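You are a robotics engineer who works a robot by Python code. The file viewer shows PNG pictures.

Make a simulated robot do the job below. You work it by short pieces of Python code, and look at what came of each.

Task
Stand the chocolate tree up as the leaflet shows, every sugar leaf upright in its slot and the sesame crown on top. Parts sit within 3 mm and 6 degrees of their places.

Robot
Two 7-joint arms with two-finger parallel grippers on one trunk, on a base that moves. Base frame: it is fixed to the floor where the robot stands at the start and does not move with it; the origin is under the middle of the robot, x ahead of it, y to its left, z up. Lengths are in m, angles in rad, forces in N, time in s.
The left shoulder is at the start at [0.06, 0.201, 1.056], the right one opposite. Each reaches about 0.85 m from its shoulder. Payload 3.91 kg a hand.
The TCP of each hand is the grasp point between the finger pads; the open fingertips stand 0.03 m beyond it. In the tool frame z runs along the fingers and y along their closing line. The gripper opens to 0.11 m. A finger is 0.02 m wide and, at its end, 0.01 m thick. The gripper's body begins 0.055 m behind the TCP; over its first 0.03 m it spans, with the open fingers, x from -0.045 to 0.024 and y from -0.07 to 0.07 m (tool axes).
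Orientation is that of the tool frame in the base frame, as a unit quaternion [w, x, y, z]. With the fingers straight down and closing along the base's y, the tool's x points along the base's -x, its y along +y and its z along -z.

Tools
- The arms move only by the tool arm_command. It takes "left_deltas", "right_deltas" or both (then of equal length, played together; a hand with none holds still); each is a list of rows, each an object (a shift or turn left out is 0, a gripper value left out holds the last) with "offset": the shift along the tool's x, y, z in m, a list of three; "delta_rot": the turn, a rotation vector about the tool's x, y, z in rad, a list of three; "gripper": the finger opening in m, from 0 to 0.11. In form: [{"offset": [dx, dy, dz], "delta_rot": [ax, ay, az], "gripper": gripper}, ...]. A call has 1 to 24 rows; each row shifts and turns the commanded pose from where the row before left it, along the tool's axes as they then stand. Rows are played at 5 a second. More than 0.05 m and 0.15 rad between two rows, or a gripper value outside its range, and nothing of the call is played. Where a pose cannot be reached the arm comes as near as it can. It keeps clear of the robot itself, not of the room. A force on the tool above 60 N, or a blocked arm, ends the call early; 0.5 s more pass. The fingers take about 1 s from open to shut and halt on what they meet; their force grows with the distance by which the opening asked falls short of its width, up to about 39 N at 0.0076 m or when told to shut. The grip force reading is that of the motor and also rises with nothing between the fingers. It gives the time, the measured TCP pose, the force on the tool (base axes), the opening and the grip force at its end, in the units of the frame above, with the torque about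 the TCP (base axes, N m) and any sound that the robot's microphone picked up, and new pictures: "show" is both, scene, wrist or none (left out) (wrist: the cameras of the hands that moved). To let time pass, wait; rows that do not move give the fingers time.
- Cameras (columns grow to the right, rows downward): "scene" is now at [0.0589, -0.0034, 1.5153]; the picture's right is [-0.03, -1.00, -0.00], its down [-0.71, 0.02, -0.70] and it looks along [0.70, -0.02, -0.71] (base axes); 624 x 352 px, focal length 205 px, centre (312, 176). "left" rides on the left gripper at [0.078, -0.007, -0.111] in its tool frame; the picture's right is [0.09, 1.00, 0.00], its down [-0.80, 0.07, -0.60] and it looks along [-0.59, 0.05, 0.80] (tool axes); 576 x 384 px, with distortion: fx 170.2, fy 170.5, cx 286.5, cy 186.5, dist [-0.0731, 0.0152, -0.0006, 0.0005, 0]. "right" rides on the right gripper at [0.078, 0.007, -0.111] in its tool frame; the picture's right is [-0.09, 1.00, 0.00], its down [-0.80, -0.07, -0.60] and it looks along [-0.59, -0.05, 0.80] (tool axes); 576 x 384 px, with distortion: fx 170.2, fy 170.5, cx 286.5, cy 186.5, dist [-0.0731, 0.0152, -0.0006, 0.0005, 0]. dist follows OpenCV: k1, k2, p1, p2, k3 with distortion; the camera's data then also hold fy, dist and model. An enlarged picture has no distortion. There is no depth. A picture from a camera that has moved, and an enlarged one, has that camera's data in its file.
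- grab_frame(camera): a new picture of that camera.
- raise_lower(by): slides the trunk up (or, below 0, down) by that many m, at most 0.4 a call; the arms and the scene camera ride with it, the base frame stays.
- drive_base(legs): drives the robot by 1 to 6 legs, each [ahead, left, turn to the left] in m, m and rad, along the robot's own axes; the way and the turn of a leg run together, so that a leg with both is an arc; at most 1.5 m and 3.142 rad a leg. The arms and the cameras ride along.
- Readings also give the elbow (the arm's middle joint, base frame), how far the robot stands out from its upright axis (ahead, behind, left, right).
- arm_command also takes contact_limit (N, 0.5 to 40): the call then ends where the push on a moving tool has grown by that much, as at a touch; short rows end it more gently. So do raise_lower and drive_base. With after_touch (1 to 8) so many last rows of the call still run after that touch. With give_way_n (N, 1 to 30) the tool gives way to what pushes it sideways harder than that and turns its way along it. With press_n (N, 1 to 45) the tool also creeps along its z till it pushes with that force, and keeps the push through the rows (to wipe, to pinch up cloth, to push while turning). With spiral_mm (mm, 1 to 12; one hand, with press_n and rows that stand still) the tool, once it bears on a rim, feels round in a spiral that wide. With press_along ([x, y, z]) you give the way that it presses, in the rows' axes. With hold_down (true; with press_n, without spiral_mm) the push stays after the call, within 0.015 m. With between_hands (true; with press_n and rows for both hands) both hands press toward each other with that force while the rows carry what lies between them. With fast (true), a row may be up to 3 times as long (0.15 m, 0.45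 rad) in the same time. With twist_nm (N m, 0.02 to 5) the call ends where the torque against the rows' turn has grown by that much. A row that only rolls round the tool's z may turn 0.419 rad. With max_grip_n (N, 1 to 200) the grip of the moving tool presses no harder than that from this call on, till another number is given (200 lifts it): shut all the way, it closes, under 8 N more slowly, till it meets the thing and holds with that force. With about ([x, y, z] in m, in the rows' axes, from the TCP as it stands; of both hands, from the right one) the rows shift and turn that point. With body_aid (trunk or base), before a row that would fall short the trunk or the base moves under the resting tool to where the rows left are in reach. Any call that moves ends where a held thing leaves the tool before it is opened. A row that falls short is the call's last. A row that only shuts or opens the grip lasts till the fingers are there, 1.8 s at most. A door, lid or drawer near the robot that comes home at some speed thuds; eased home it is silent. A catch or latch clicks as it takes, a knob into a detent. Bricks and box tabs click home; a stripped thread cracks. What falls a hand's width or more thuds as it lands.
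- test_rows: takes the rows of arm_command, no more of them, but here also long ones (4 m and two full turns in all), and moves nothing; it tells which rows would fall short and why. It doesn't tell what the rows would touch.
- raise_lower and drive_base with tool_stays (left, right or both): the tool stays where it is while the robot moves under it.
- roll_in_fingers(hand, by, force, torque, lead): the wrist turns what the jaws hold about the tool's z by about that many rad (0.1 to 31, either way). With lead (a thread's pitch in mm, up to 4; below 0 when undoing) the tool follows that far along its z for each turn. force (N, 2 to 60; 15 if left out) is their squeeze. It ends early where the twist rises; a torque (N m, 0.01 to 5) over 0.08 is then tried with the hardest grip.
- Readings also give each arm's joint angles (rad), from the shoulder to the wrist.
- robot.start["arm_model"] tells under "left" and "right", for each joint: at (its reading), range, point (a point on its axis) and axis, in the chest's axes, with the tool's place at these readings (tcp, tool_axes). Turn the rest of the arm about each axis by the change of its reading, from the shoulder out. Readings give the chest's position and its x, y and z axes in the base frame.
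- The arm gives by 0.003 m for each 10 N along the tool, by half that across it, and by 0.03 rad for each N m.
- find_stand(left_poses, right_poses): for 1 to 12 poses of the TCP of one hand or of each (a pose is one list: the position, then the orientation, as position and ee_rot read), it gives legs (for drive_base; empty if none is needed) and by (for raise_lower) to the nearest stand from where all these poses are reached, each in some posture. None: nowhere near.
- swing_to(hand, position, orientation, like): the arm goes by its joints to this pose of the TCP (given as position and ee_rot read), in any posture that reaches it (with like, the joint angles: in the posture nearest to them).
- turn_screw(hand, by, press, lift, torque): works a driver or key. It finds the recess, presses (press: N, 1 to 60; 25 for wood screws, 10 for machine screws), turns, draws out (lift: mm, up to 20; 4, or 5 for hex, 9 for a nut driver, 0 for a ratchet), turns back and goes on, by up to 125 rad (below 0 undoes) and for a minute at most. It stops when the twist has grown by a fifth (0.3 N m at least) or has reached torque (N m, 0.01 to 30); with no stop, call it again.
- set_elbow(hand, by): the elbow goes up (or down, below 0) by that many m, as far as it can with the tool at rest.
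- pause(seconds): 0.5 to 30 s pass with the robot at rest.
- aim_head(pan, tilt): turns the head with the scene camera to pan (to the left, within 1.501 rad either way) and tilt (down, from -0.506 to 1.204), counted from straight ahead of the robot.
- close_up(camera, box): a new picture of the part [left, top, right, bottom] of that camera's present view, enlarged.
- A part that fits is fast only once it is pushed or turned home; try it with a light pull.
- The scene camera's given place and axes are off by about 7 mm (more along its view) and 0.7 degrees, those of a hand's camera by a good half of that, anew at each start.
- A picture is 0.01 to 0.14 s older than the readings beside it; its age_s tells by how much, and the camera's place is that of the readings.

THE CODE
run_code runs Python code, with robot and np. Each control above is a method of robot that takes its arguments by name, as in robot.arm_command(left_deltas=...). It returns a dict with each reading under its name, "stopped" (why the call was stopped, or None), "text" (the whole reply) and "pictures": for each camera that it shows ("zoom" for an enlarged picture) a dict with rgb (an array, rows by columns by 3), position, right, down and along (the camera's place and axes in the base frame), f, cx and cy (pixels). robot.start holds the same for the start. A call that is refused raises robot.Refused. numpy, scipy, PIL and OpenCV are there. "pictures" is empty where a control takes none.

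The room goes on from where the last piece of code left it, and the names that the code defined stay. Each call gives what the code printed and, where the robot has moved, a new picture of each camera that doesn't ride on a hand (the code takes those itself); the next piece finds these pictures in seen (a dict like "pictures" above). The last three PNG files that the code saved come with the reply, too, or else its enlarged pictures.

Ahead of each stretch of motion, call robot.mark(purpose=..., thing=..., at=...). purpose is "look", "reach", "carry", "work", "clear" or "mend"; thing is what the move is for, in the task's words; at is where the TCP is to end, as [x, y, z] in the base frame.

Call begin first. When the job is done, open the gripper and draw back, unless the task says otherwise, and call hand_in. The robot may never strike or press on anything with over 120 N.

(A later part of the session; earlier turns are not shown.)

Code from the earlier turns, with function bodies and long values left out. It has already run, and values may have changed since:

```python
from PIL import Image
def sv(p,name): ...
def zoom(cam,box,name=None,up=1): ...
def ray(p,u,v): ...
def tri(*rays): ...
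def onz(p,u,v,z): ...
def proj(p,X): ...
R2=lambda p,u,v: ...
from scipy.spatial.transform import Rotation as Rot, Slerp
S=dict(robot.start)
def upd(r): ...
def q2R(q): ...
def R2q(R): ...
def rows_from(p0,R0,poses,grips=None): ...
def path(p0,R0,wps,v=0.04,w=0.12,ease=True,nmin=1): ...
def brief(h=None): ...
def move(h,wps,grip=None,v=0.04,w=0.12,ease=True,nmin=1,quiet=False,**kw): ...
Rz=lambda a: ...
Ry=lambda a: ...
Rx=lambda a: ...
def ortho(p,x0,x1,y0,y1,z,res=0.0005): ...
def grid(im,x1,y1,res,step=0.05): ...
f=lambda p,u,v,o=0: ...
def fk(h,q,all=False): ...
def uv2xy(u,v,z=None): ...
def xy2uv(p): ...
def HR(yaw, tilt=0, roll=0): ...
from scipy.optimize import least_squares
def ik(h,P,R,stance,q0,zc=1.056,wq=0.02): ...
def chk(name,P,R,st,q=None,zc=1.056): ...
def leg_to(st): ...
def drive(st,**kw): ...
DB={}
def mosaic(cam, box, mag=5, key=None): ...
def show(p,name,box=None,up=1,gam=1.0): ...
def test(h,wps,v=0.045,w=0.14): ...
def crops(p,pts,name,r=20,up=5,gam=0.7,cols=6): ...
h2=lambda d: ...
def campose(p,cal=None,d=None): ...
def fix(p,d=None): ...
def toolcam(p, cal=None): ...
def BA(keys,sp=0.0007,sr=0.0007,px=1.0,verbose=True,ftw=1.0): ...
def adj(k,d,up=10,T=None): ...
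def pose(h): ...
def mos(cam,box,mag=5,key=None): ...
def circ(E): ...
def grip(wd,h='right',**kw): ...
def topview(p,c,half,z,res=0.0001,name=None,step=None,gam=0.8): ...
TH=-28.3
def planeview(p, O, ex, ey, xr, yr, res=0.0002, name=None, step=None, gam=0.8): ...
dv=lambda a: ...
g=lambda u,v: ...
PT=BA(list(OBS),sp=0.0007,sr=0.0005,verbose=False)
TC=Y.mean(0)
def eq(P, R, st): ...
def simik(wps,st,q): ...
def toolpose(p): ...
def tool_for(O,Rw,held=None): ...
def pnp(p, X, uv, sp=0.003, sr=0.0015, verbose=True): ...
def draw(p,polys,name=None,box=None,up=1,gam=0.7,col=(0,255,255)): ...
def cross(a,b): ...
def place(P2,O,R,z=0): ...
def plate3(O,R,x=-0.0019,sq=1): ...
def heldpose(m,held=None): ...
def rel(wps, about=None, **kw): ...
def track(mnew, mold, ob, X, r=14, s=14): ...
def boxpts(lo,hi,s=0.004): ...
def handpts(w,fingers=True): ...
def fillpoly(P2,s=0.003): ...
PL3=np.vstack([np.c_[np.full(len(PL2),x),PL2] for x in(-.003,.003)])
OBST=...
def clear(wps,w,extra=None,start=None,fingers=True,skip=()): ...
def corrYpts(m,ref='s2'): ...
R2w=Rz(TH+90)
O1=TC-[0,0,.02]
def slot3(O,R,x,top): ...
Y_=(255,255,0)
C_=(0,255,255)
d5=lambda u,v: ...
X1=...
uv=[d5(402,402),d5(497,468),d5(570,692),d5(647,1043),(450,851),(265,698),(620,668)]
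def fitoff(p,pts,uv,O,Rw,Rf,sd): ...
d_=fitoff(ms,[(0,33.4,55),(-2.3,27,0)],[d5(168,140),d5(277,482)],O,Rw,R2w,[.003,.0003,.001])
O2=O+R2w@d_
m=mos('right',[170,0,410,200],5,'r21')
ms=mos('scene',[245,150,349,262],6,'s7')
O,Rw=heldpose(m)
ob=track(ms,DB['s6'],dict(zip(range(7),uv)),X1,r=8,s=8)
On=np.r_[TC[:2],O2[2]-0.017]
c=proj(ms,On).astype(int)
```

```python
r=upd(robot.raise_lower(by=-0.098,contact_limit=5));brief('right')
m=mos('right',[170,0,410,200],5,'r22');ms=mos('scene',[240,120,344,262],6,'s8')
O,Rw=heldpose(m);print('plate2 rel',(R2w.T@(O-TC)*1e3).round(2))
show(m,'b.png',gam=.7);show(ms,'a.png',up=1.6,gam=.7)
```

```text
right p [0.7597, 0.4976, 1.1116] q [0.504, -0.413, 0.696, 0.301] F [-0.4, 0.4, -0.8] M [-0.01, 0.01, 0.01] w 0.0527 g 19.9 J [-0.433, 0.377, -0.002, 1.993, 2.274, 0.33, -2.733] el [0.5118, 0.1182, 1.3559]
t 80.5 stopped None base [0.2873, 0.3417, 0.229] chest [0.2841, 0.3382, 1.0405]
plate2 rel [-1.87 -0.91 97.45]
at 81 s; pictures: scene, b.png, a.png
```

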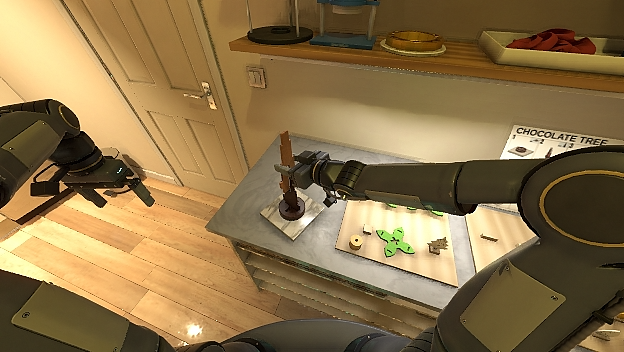

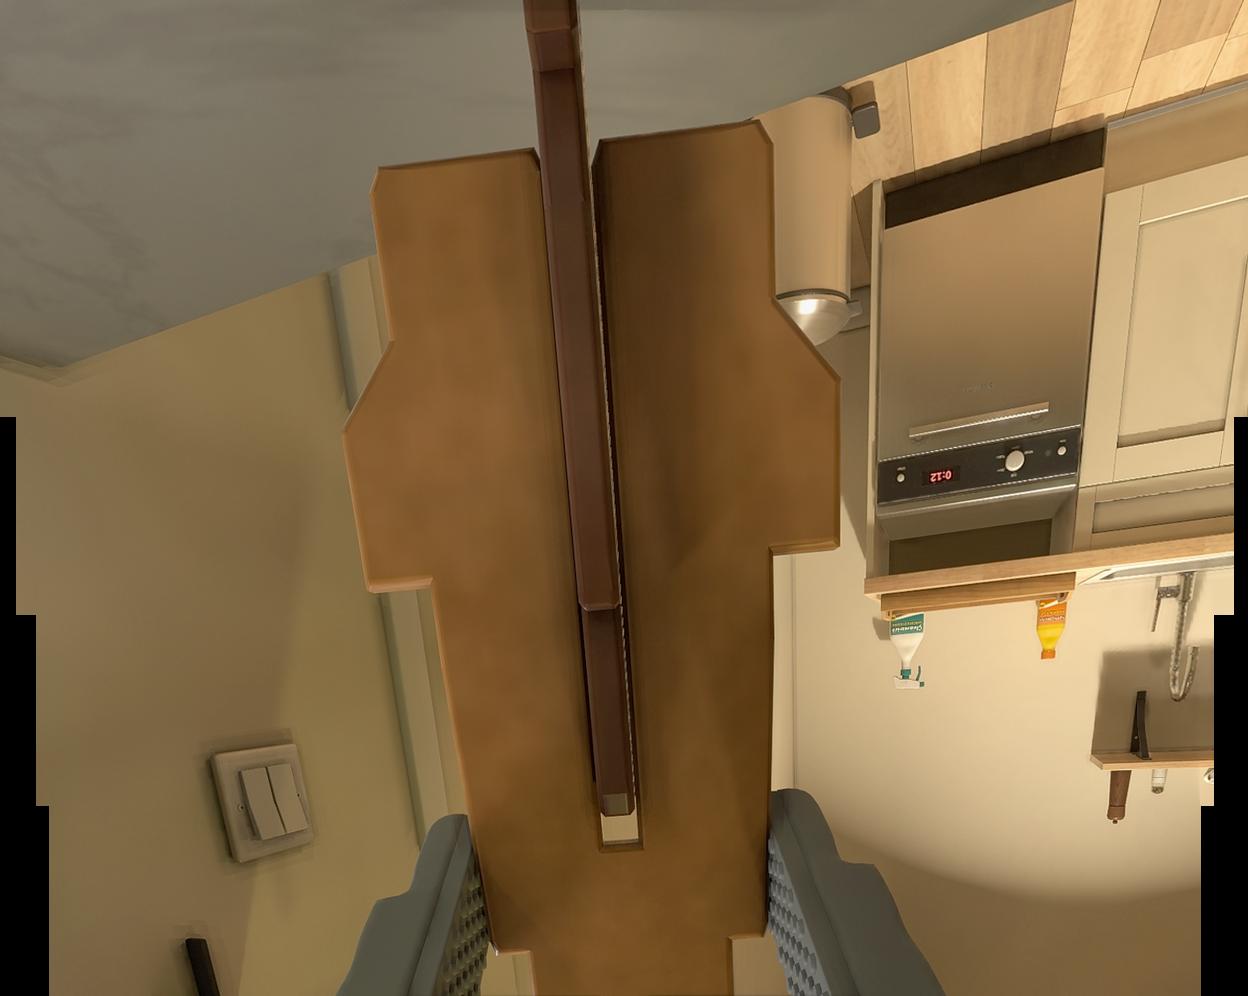

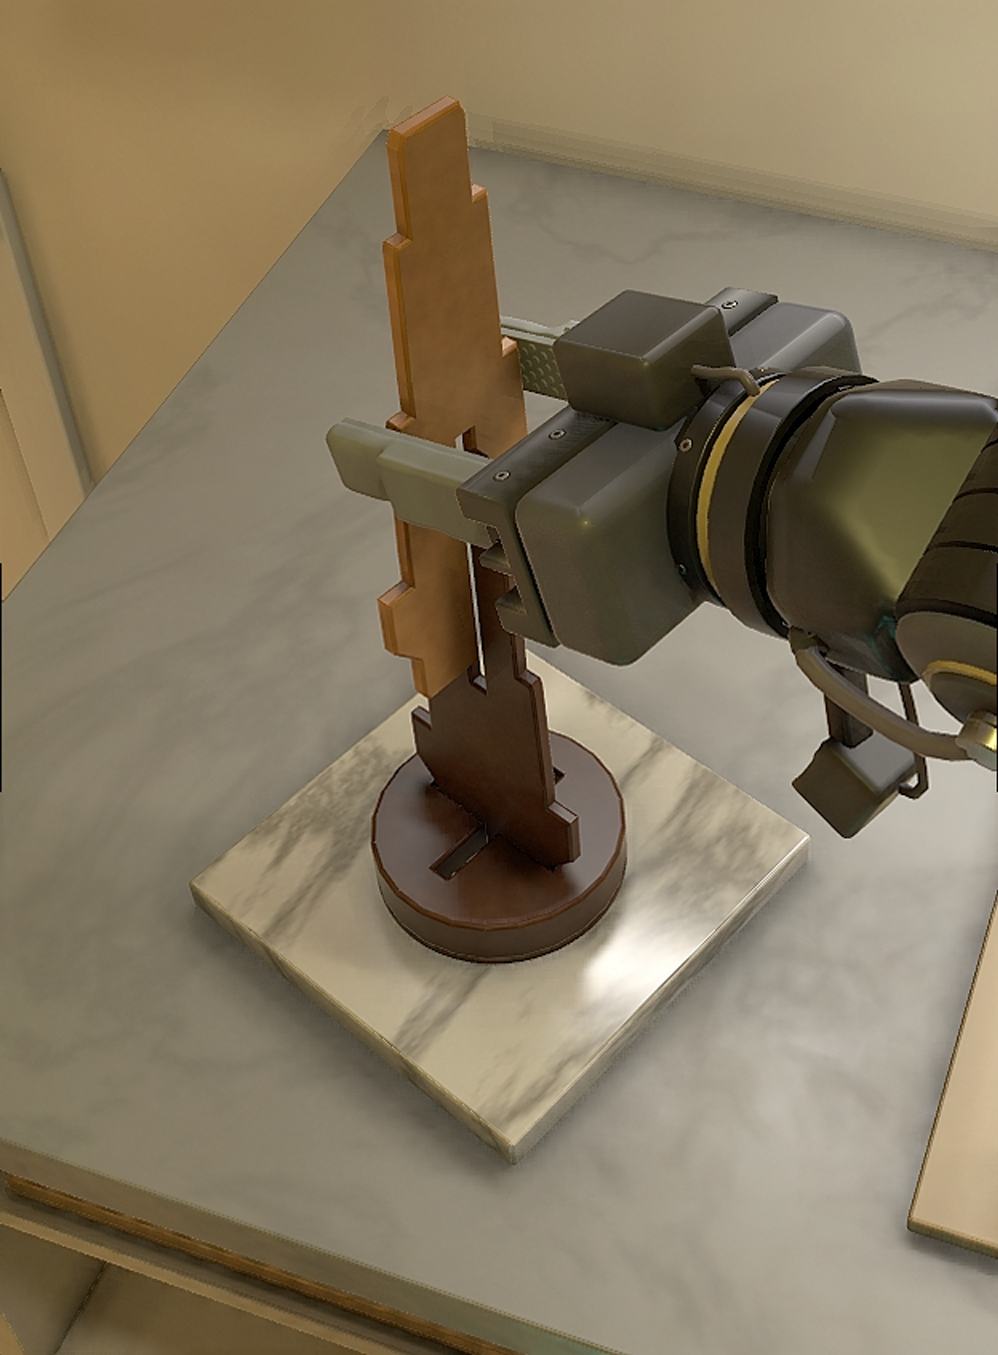

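```python
r=upd(robot.raise_lower(by=-0.092,contact_limit=5));brief('right')
m=mos('right',[170,0,410,200],5,'r23');ms=mos('scene',[235,120,339,240],6,'s9')
O,Rw=heldpose(m);print('plate2 rel',(R2w.T@(O-TC)*1e3).round(2))
show(m,'b.png',gam=.7);show(ms,'a.png',up=1.6,gam=.7)
```

```text
right p [0.7611, 0.4996, 1.0186] q [0.504, -0.413, 0.696, 0.301] F [0.2, -0.2, -1.5] M [-0.05, 0.01, 0.0] w 0.0527 g 20.1 J [-0.422, 0.374, 0.014, 1.988, 2.271, 0.318, -2.73] el [0.5106, 0.1225, 1.2591]
t 86.8 stopped None base [0.2873, 0.3417, 0.229] chest [0.2847, 0.3386, 0.9467]
plate2 rel [-0.99 -1.06  5.94]
at 87 s; pictures: scene, b.png, a.png
```

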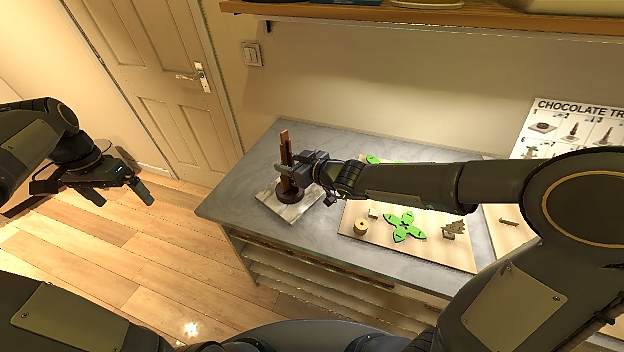

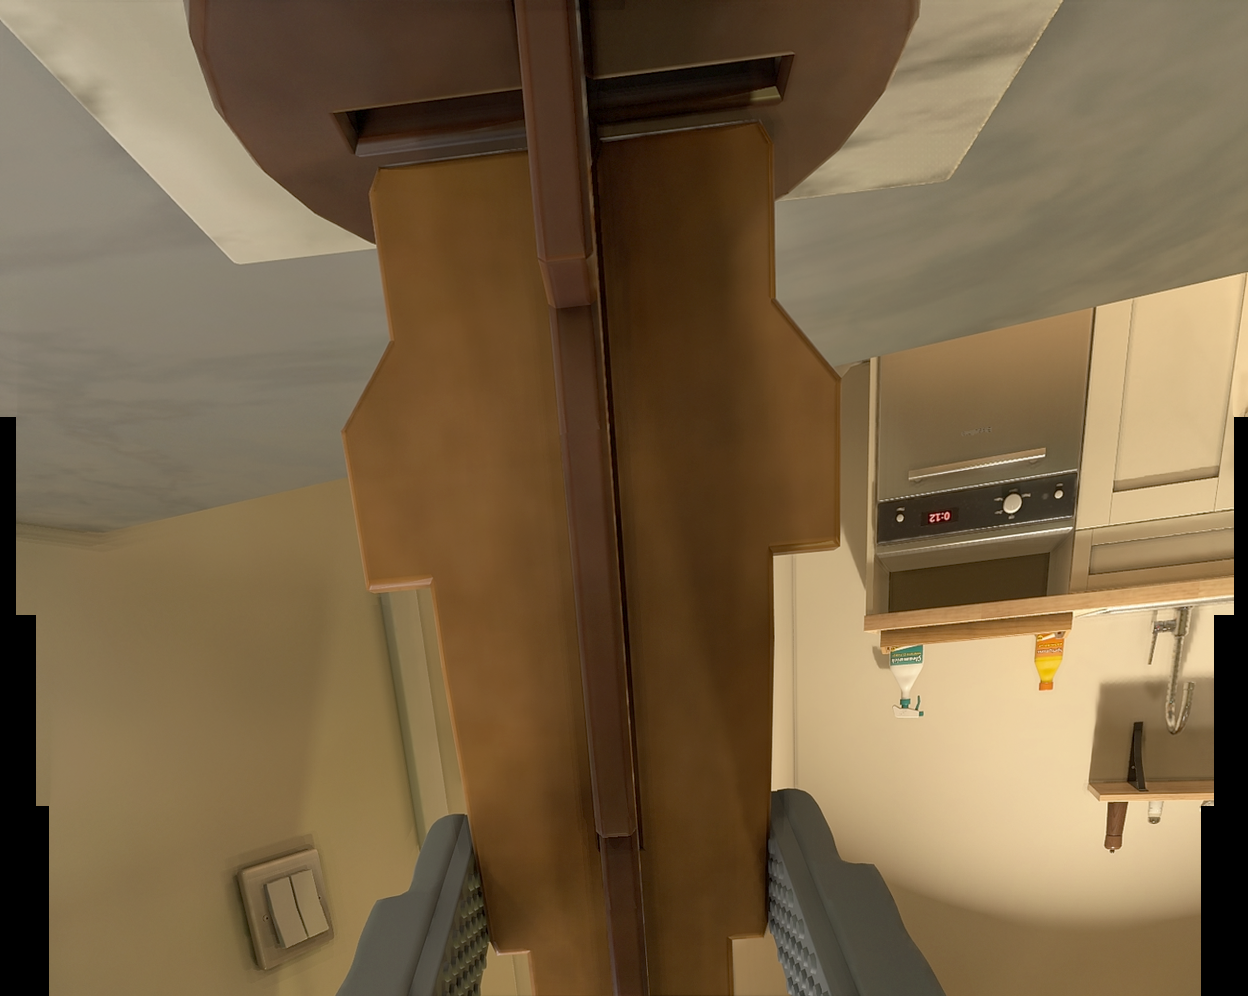

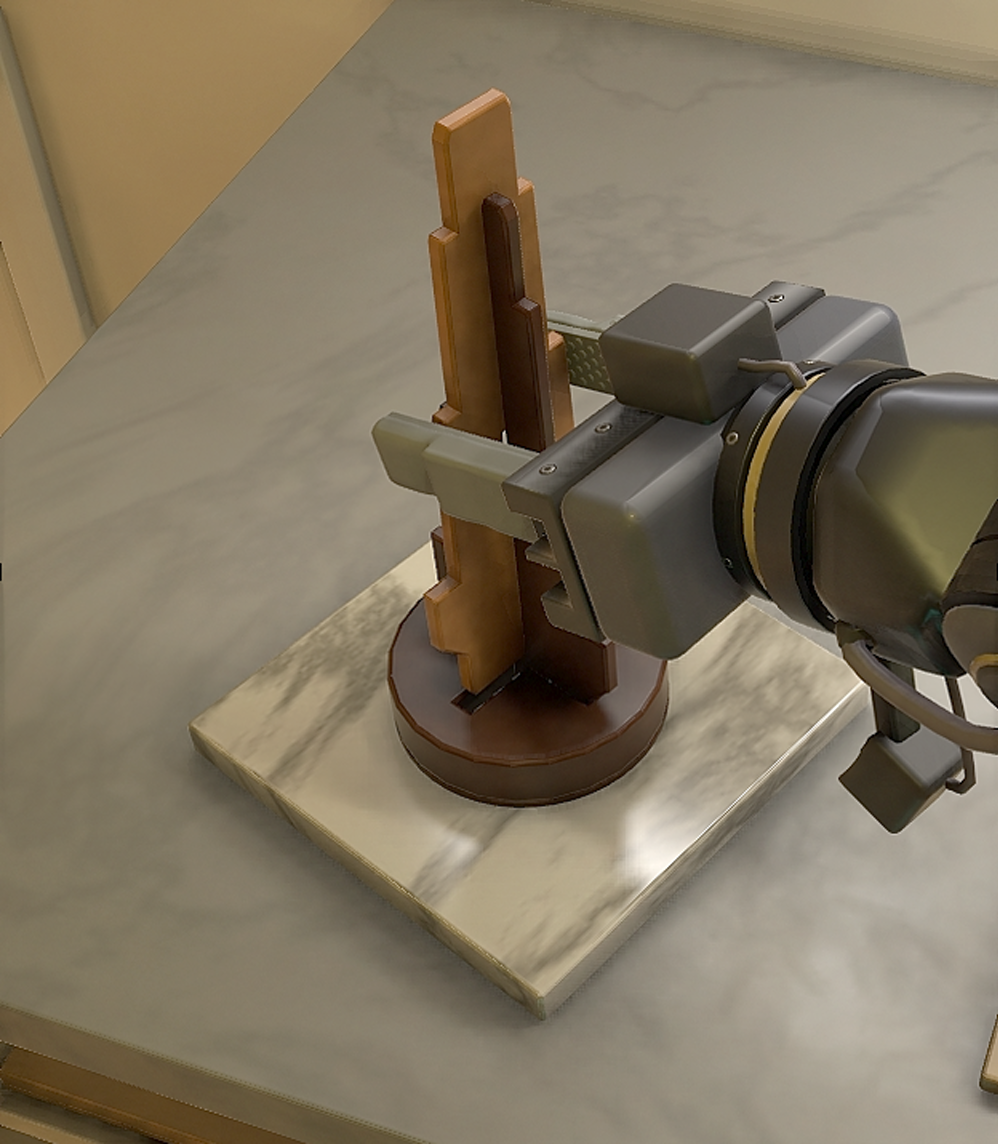

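```python
ob={'y4':(331,113),'y3':(355,156),'y7':(795,52),'y8':(783,98)}
pnp(m,[PT[k] for k in ob]+[PT['s2_far'],PT['s2_left']],list(ob.values())+[(236,263),(950,180)])
O,Rw=heldpose(m);print('plate2 rel',(R2w.T@(O-TC)*1e3).round(2),np.degrees(Rot.from_matrix(R2w.T@Rw).as_rotvec()).round(2))
r=upd(robot.raise_lower(by=-0.029,contact_limit=6));brief('right')
m=mos('right',[170,0,410,200],5,'r24');ms=mos('scene',[235,120,339,240],6,'s10')
show(m,'b.png',gam=.7,up=.7);show(ms,'a.png',up=1.6,gam=.7)
```

```text
pnp mm [-1.78 -0.33  0.23] deg [-0.04 -0.03 -0.  ] res [-0.1  0.5 -1.9 -1.8  1.1 -0.4  0.5  5.4  1.5  0.6 -2.5 -1.9]
plate2 rel [-2.15  0.29  6.12] [ 0.07 -0.03  0.08]
right p [0.7619, 0.4987, 0.9935] q [0.506, -0.412, 0.695, 0.301] F [0.2, 0.8, -0.8] M [0.02, 0.0, 0.02] w 0.0527 g 20.3 J [-0.426, 0.374, 0.009, 1.988, 2.271, 0.325, -2.73] el [0.5107, 0.1211, 1.235]
t 89.6 stopped the force on the tool changed by as much as was asked; the commanded pose is now the measured one base [0.2873, 0.3417, 0.229] chest [0.2846, 0.3395, 0.9195]
at 90 s; pictures: scene, b.png, a.png
```

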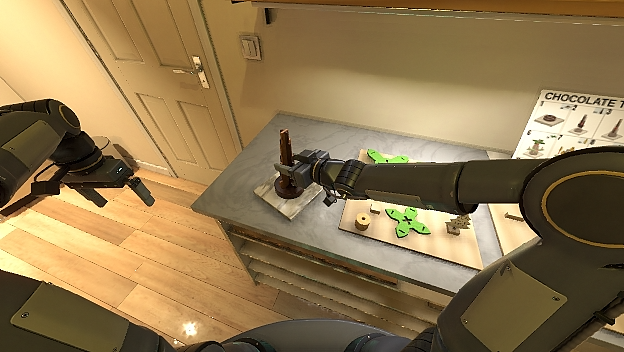

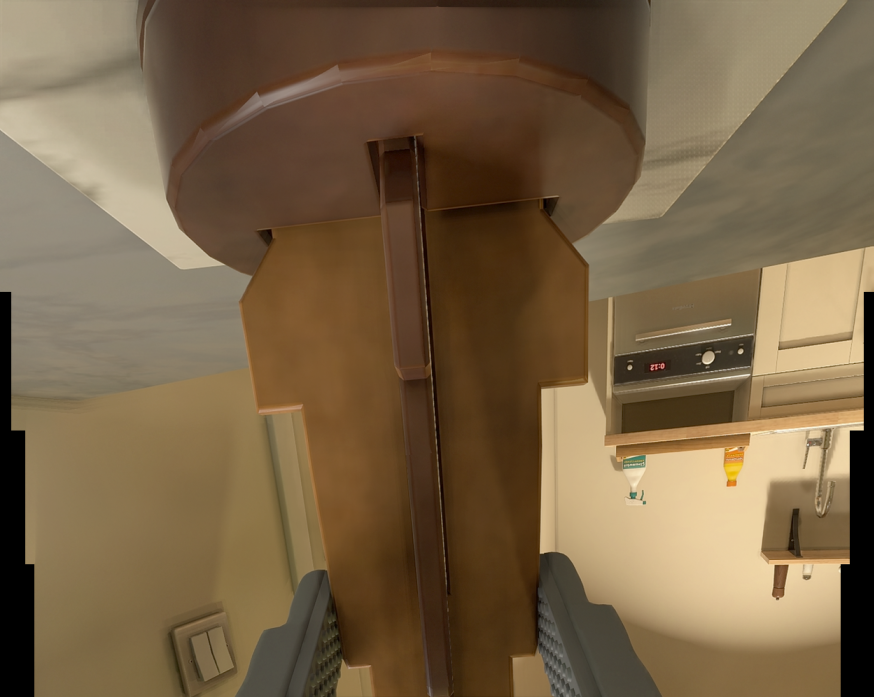

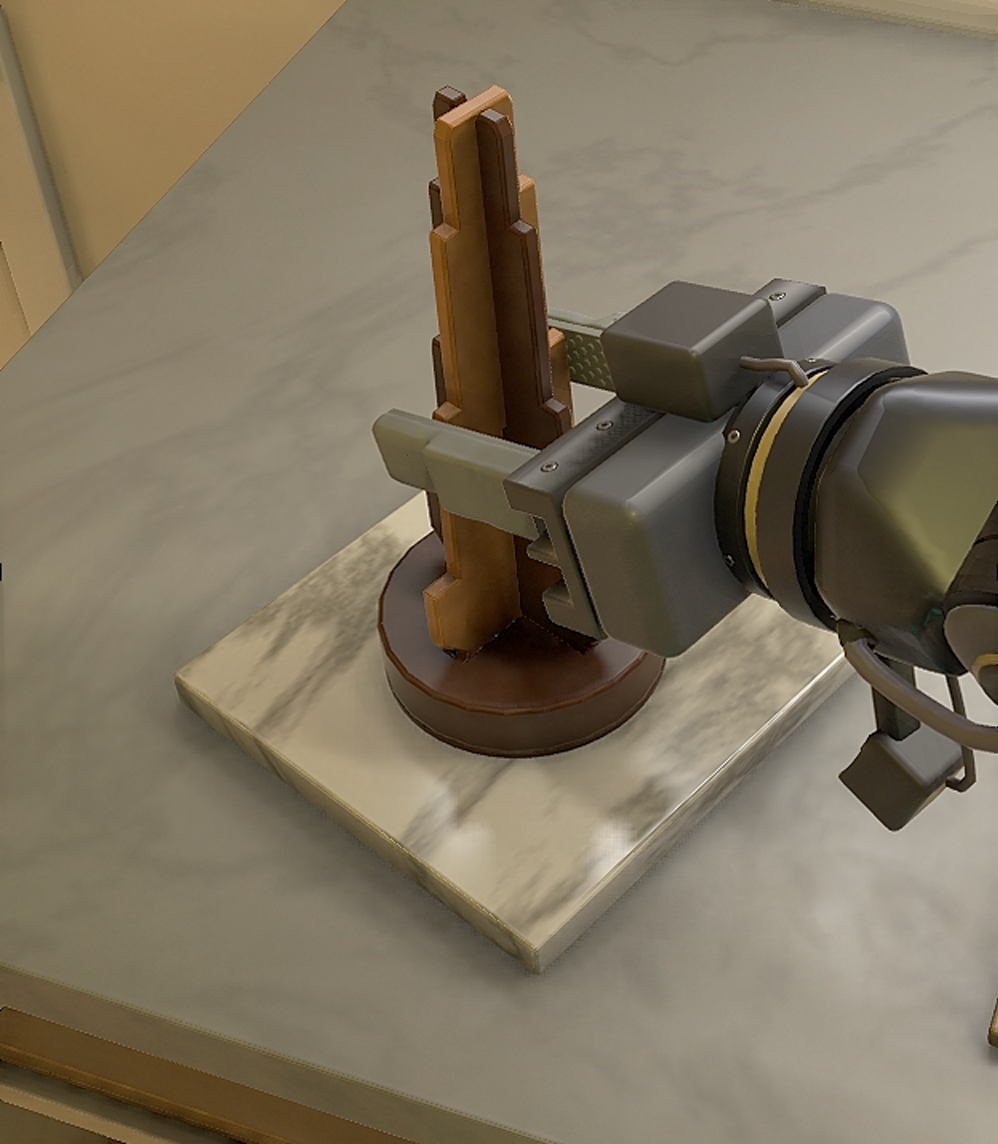

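```python
robot.mark(purpose='clear',thing='milk trunk plate',at=[0.73,0.44,1.02])
r=grip(0.075)
p,R=pose('right')
OBST['plate2']=PL3@R2w.T+O1
W=[(p-0.065*R[:,2],R)];clear(W,0.075)
r=move('right',W,v=0.03)
r=upd(robot.raise_lower(by=0.2));brief('right')
ms=mos('scene',[250,170,345,270],6,'s11');show(ms,'a.png',up=1.5,gam=.8)
show(DB['s5_stars'],'b.png',up=2,gam=.9)
```

```text
right p [0.7619, 0.4991, 0.9933] q [0.506, -0.412, 0.696, 0.301] F [-0.2, -0.6, 0.9] M [0.0, 0.0, -0.01] w 0.0754 g 0.0 J [-0.428, 0.374, 0.009, 1.988, 2.272, 0.323, -2.73] el [0.5107, 0.1211, 1.235]
t 90.6 stopped None base [0.2873, 0.3417, 0.229] chest [0.2846, 0.3395, 0.9196]
{'plate1': (0.0332, 4, [0.001, -0.038, 0.03]), 'plate2': (0.0084, 0, [0.01, -0.038, 0.022]), 'table': (0.06, 0), 'cap': (0.0436, 5, [0.113, -0.01, -0.129])}
right p [0.7317, 0.4437, 1.0114] q [0.507, -0.412, 0.695, 0.302] F [0.7, -1.1, 0.7] M [0.03, -0.01, -0.03] w 0.0754 g 0.0 J [-0.312, 0.168, 0.07, 2.126, 2.0, 0.314, -2.489] el [0.4613, 0.0687, 1.2371]
t 91.8 stopped None base [0.2873, 0.3417, 0.229] chest [0.2844, 0.3393, 0.9196]
 err mm [ 3.  -1.4 -1. ] deg [ 0.   -0.07 -0.04]
right p [0.7324, 0.4454, 1.2118] q [0.506, -0.411, 0.696, 0.301] F [0.1, 0.0, 0.4] M [0.01, 0.01, -0.02] w 0.0754 g 0.1 J [-0.307, 0.166, 0.079, 2.124, 1.991, 0.309, -2.478] el [0.4623, 0.0699, 1.4375]
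t 94.8 stopped None base [0.2873, 0.3417, 0.229] chest [0.2841, 0.3372, 1.1172]
at 95 s; pictures: scene, a.png, b.png
```

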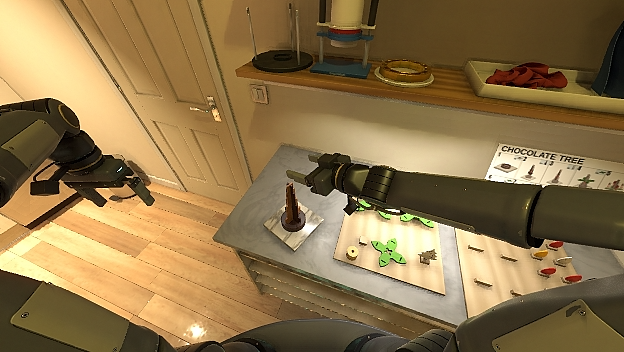

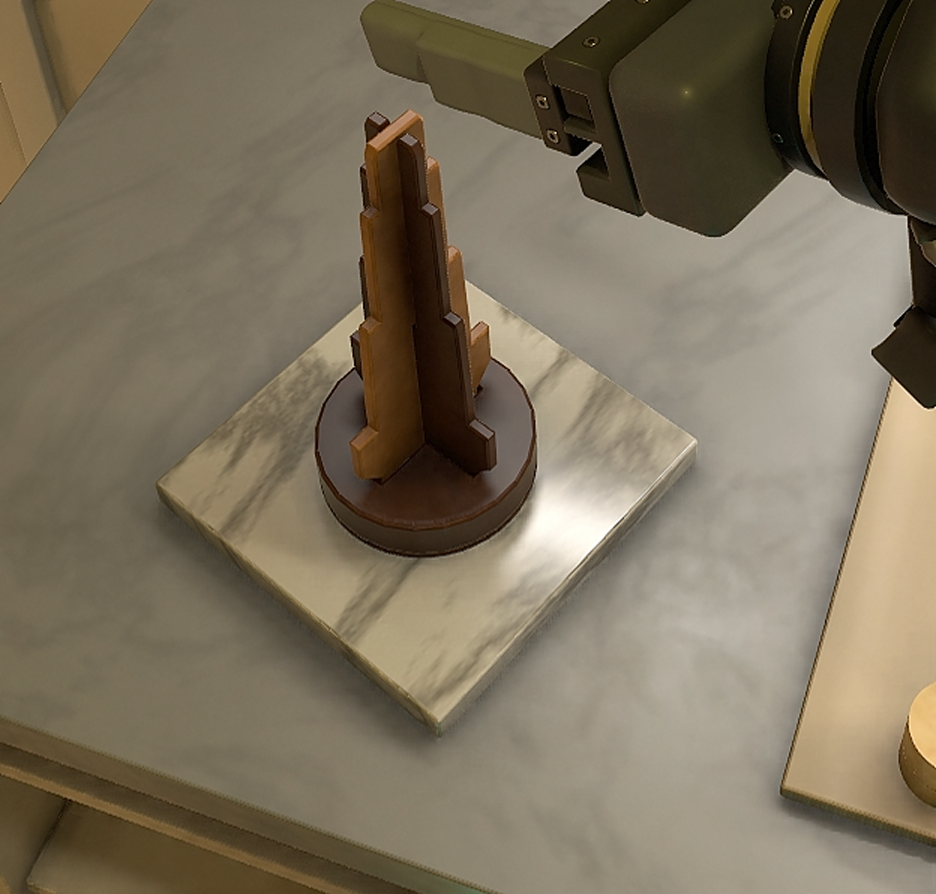

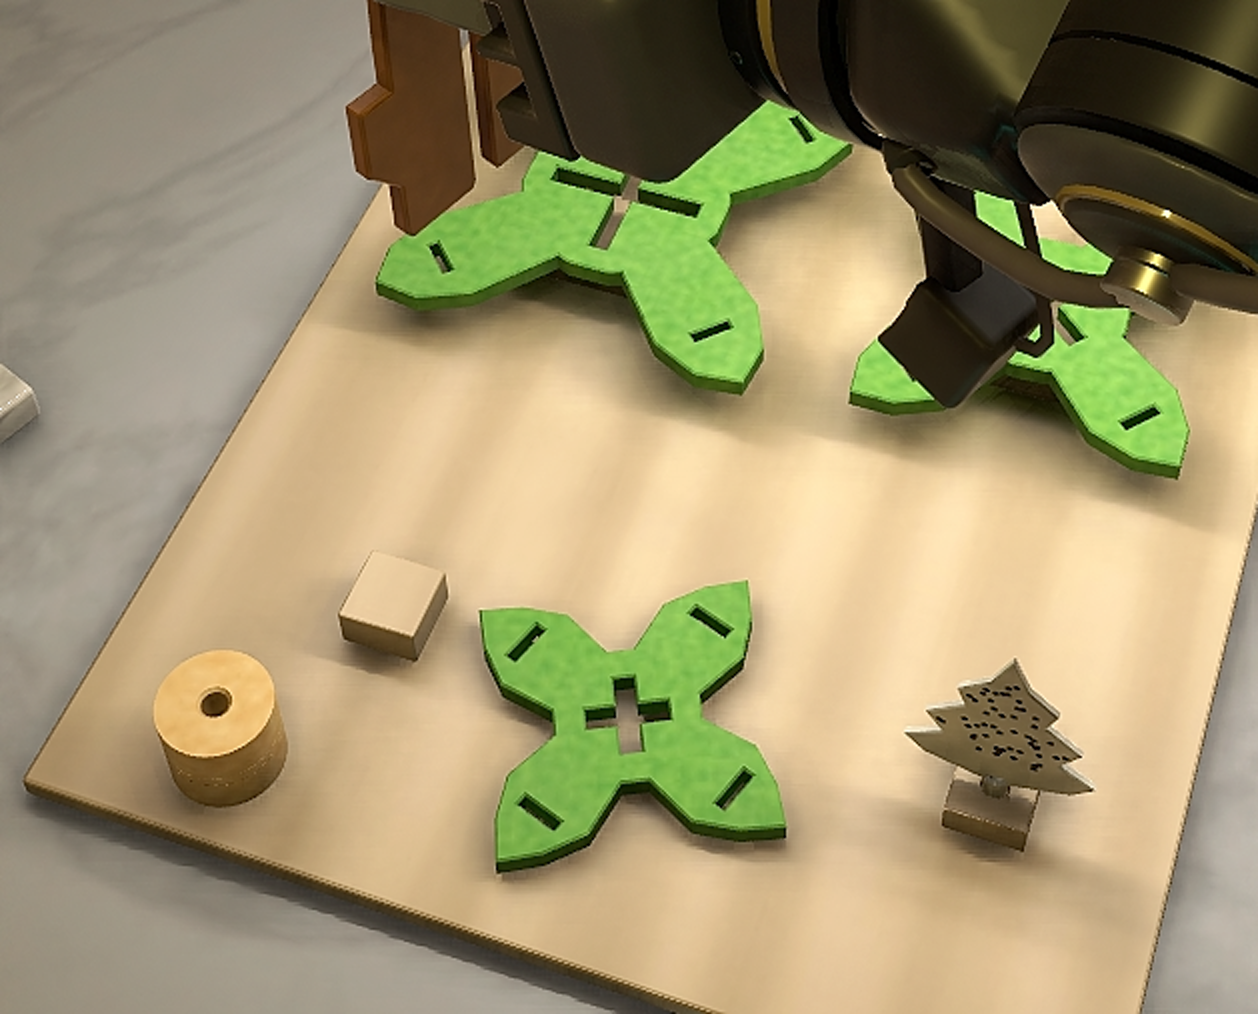

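```python
pc=DB['s0_tray'];s5=DB['s5_stars'];s3=DB['s3'];r1=DB['r1']
for a,b in[((403,214),(441,257)),((625,229),(711,331)),((673,98),(803,129)),((957,234),(1141,416)),((548,543),(538,811)),((694,506),(734,790))]: print(tri(R2(pc,*a),R2(s5,*b)))
print(tri(R2(pc,957,234),ray(s3,180,219)),tri(R2(pc,779,228),ray(s3,50,191)))
cL=onz(pc,543/2,156/2,0.894);cM=onz(pc,878/2,177/2,0.894);cS=onz(r1,329/.8,355/.8,0.876);print(cL,cM,cS)
ims=[planeview(pc,cL,dv(-8.5-90),dv(-8.5),(-.1,.1),(-.1,.1),0.00035,step=0.01),planeview(s3,cM,dv(-8.5-90),dv(-8.5),(-.1,.1),(-.1,.1),0.00035,step=0.01)]
Image.fromarray(np.hstack(ims)).save('a.png')
planeview(r1,cS,dv(-90),dv(0),(-.08,.08),(-.08,.08),0.0002,step=0.01,name='b.png');
```

```text
(array([0.8782, 0.2625, 0.8943]), [0.0001, 0.0001])
(array([0.8643, 0.1561, 0.8939]), [0.0, 0.0])
(array([0.9707, 0.1421, 0.8941]), [0.0002, 0.0002])
(array([ 8.59e-01, -5.00e-04,  8.92e-01]), [0.0005, 0.0005])
(array([0.6762, 0.1717, 0.8777]), [0.0003, 0.0003])
(array([0.6954, 0.1126, 0.8783]), [0.0, 0.0])
(array([ 8.553e-01, -2.000e-04,  8.949e-01]), [0.0002, 0.0002]) (array([0.8651, 0.0844, 0.8922]), [0.0005, 0.0005])
[0.92273881 0.20160097 0.894     ] [0.90132613 0.0374296  0.894     ] [0.71614518 0.15270858 0.876     ]
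at 95 s; pictures: a.png, b.png
```

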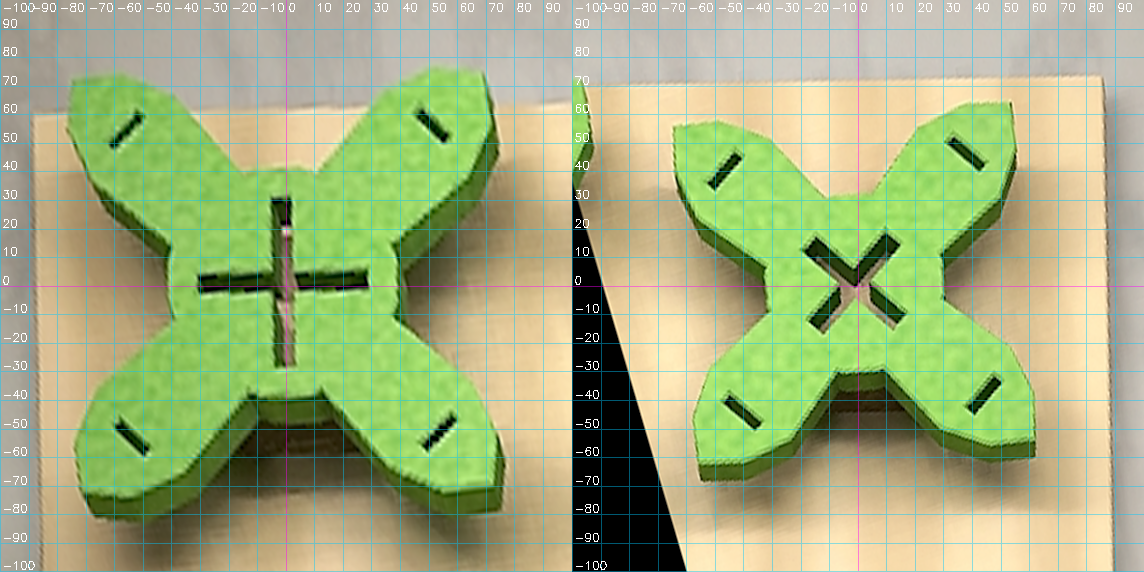

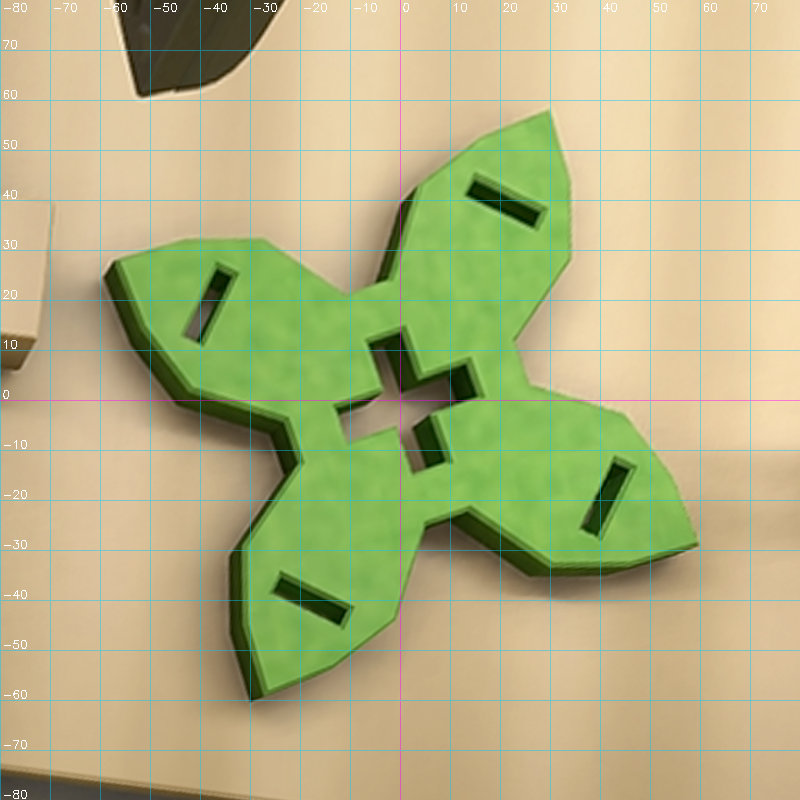

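```python
aL=-8.0
cL=np.array([0.9245,0.2023,0.894])
RL=HR(aL,50,180)
def tcp_for_corner(c,R,sx=-1): return np.array(c)-R@np.array([0.0096*sx,0,0.0297])
GL=tcp_for_corner(np.r_[cL[:2],0.8855]+0.001*dv(aL),RL)
p,R=pose('right')
pre=GL+[0,0,0.05]
W=[(p*0.8+0.2*pre+[0,-0.02,0.02],HR(42,66,60)),(p*0.45+0.55*pre+[-0.02,-0.02,0.02],HR(15,58,120)),(pre,RL)]
clear(W,0.10);test('right',W+[(GL,RL)])
q=simik([(p,R)]+W+[(GL,RL)],S['robot x, y, heading'],np.array(S['right_joint angles']))
RT=HR(TH+90,50,180)
top=tcp_for_corner(np.r_[TC[:2],1.11],RT);bot=tcp_for_corner(np.r_[TC[:2],0.9365],RT)
test('right',W+[(GL,RL),(GL+[-.03,0,.08],RL),(top,RT),(bot,RT)])
simik([(GL,RL),(GL+[-.03,0,.08],RL),(top,RT),(bot,RT)],S['robot x, y, heading'],q)
clear([(bot,RT)],0.079,start=(top,RT));clear([(bot,RT)],0.079,start=(top,RT),fingers=False)
```

```text
{'table': (0.069, 65)}
every row is in reach
   [-0.3   0.01  0.09  2.08  2.29 -0.07 -1.57] e 0.005 m 0.57 [0.41 0.1 ] 1.37
   [-0.2   0.13  0.09  2.17  1.24 -0.43  0.72] e 0.000 m 0.48 [0.44 0.12] 1.37
   [ 0.12  0.56  0.14  1.93  1.08 -0.62  2.03] e 0.000 m 0.73 [0.58 0.16] 1.32
   [ 0.18  0.69  0.16  1.93  0.88 -0.69  2.21] e 0.000 m 0.72 [0.61 0.16] 1.29
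every row is in reach
   [ 0.1   0.44  0.17  2.02  1.18 -0.64  1.97] e 0.001 m 0.63 [0.54 0.14] 1.34
   [ 0.17  0.5   0.92  1.76  2.29 -0.52  0.25] e 0.001 m 0.57 [0.56 0.14] 1.33
   [ 0.18  0.81  0.73  1.98  1.08 -0.33  1.24] e 0.002 m 0.68 [0.64 0.17] 1.26
{'plate1': (0.0226, 15, [0.09, -0.004, -0.099]), 'plate2': (0.0031, 15, [-0.01, 0.04, 0.027]), 'table': (0.07, 15), 'disc': (0.0362, 15, [-0.01, 0.048, 0.03])}
{'table': (0.0978, 15), 'plate1': (0.0226, 15, [0.09, -0.004, -0.099]), 'plate2': (0.0313, 15, [0.091, -0.012, -0.099])}
at 95 s; pictures: scene
```

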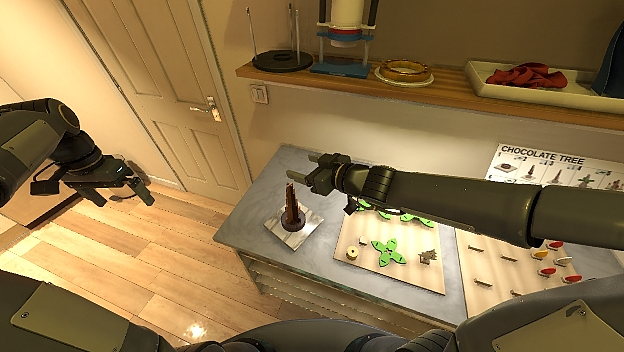

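```python
robot.mark(purpose='reach',thing='large green star',at=[float(x) for x in GL])
r=move('right',W,grip=0.096,v=0.04,w=0.14)
m=mos('right',[130,20,440,225],5,'r25');show(m,'a.png',gam=.9,up=.8)
planeview(m,cL,dv(aL-90),dv(aL),(-.09,.09),(-.09,.09),0.00017,step=0.01,name='b.png');
```

```text
right p [0.9089, 0.2055, 0.9637] q [0.031, 0.904, -0.064, 0.421] F [-0.2, 0.6, 0.1] M [-0.01, 0.01, -0.01] w 0.0964 g 0.0 J [-0.716, 1.098, -1.082, 1.923, 2.836, 0.337, 0.941] el [0.5781, 0.3371, 1.3337]
t 101.4 stopped None base [0.2873, 0.3417, 0.229] chest [0.2844, 0.3388, 1.1203]
 err mm [-0.9  1.5  1.7] deg [-0.09  0.19 -0.16]
at 101 s; pictures: scene, a.png, b.png
```

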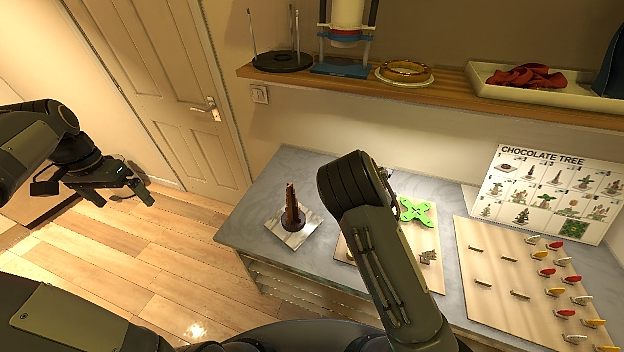

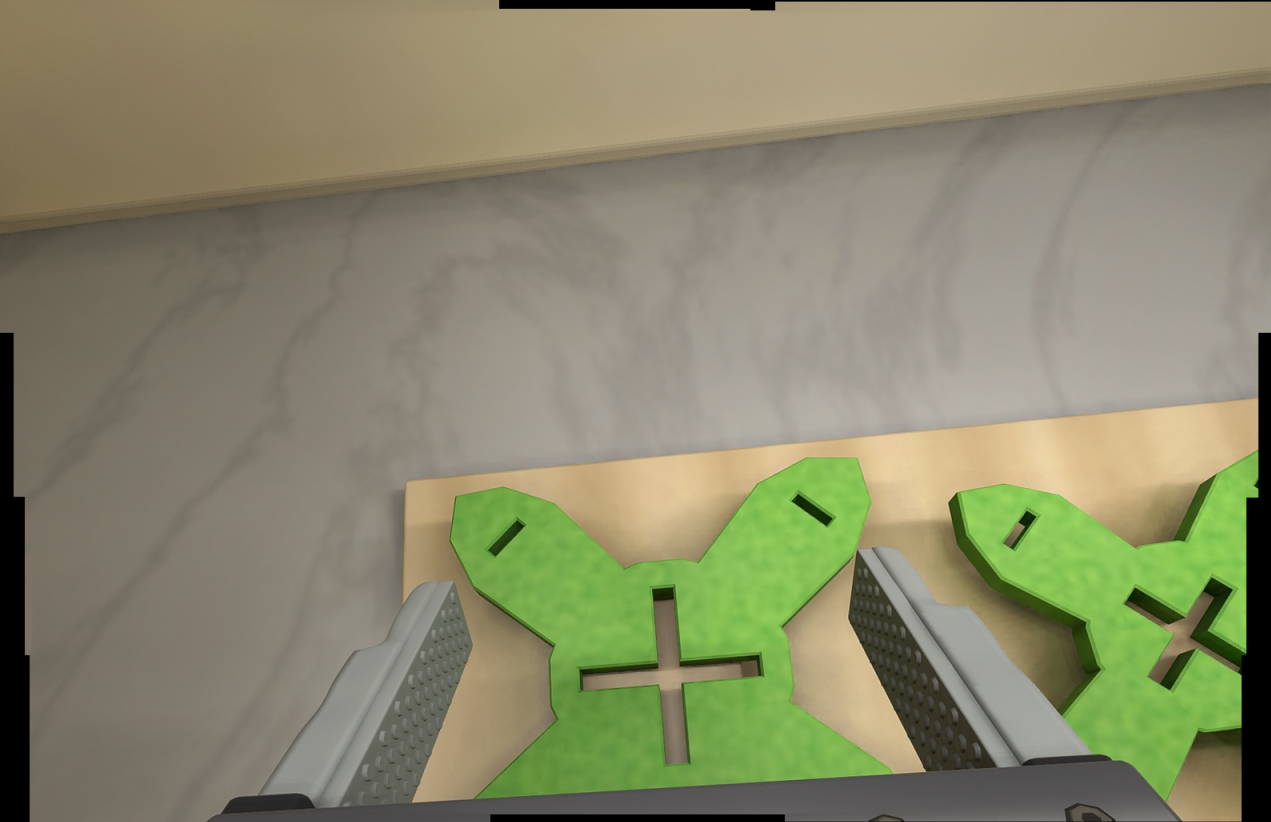

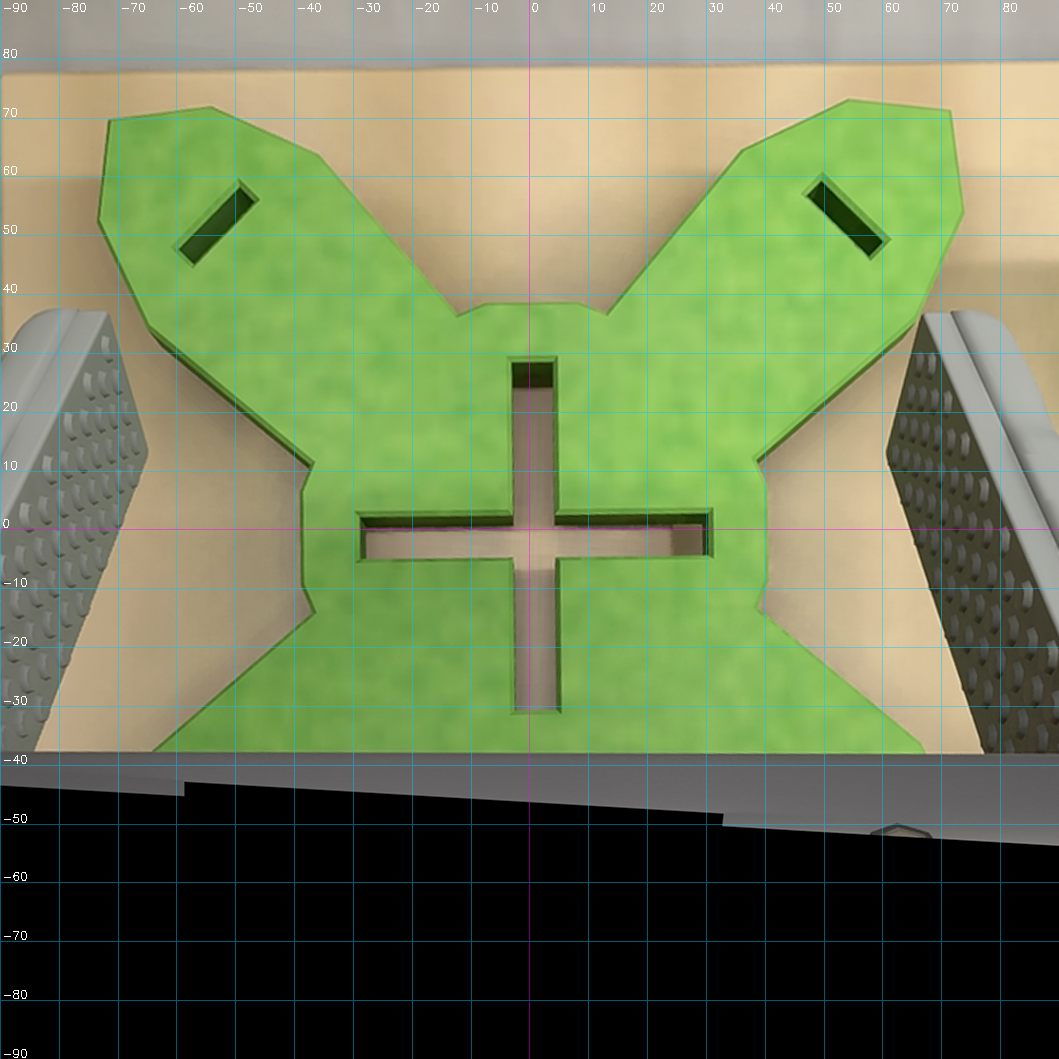

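```python
cL=cL+0.0009*dv(aL-90)-0.001*dv(aL);aL=aL+0.6
RL=HR(aL,50,180);GL=tcp_for_corner(np.r_[cL[:2],0.8852]+0.0008*dv(aL),RL)
r=move('right',[(GL,RL)],v=0.018,contact_limit=6)
m=mos('right',[130,60,440,225],5,'r26')
planeview(m,cL,dv(aL-90),dv(aL),(-.09,.09),(-.04,.09),0.00015,step=0.01,name='b.png');
ms=mos('scene',[330,170,434,240],6,'s12');show(ms,'a.png',up=1.5,gam=.8)
```

```text
right p [0.9097, 0.2024, 0.911] q [0.028, 0.903, -0.059, 0.426] F [-0.6, -0.6, -0.5] M [0.0, 0.03, -0.01] w 0.0964 g 0.1 J [-0.703, 1.372, -1.171, 1.902, 2.765, 0.506, 1.229] el [0.5925, 0.3882, 1.2545]
t 104.5 stopped None base [0.2873, 0.3417, 0.229] chest [0.2844, 0.3388, 1.1205]
 err mm [ 1.7 -1.5  0.6] deg [-0.09 -0.49 -0.11]
at 105 s; pictures: scene, b.png, a.png
```

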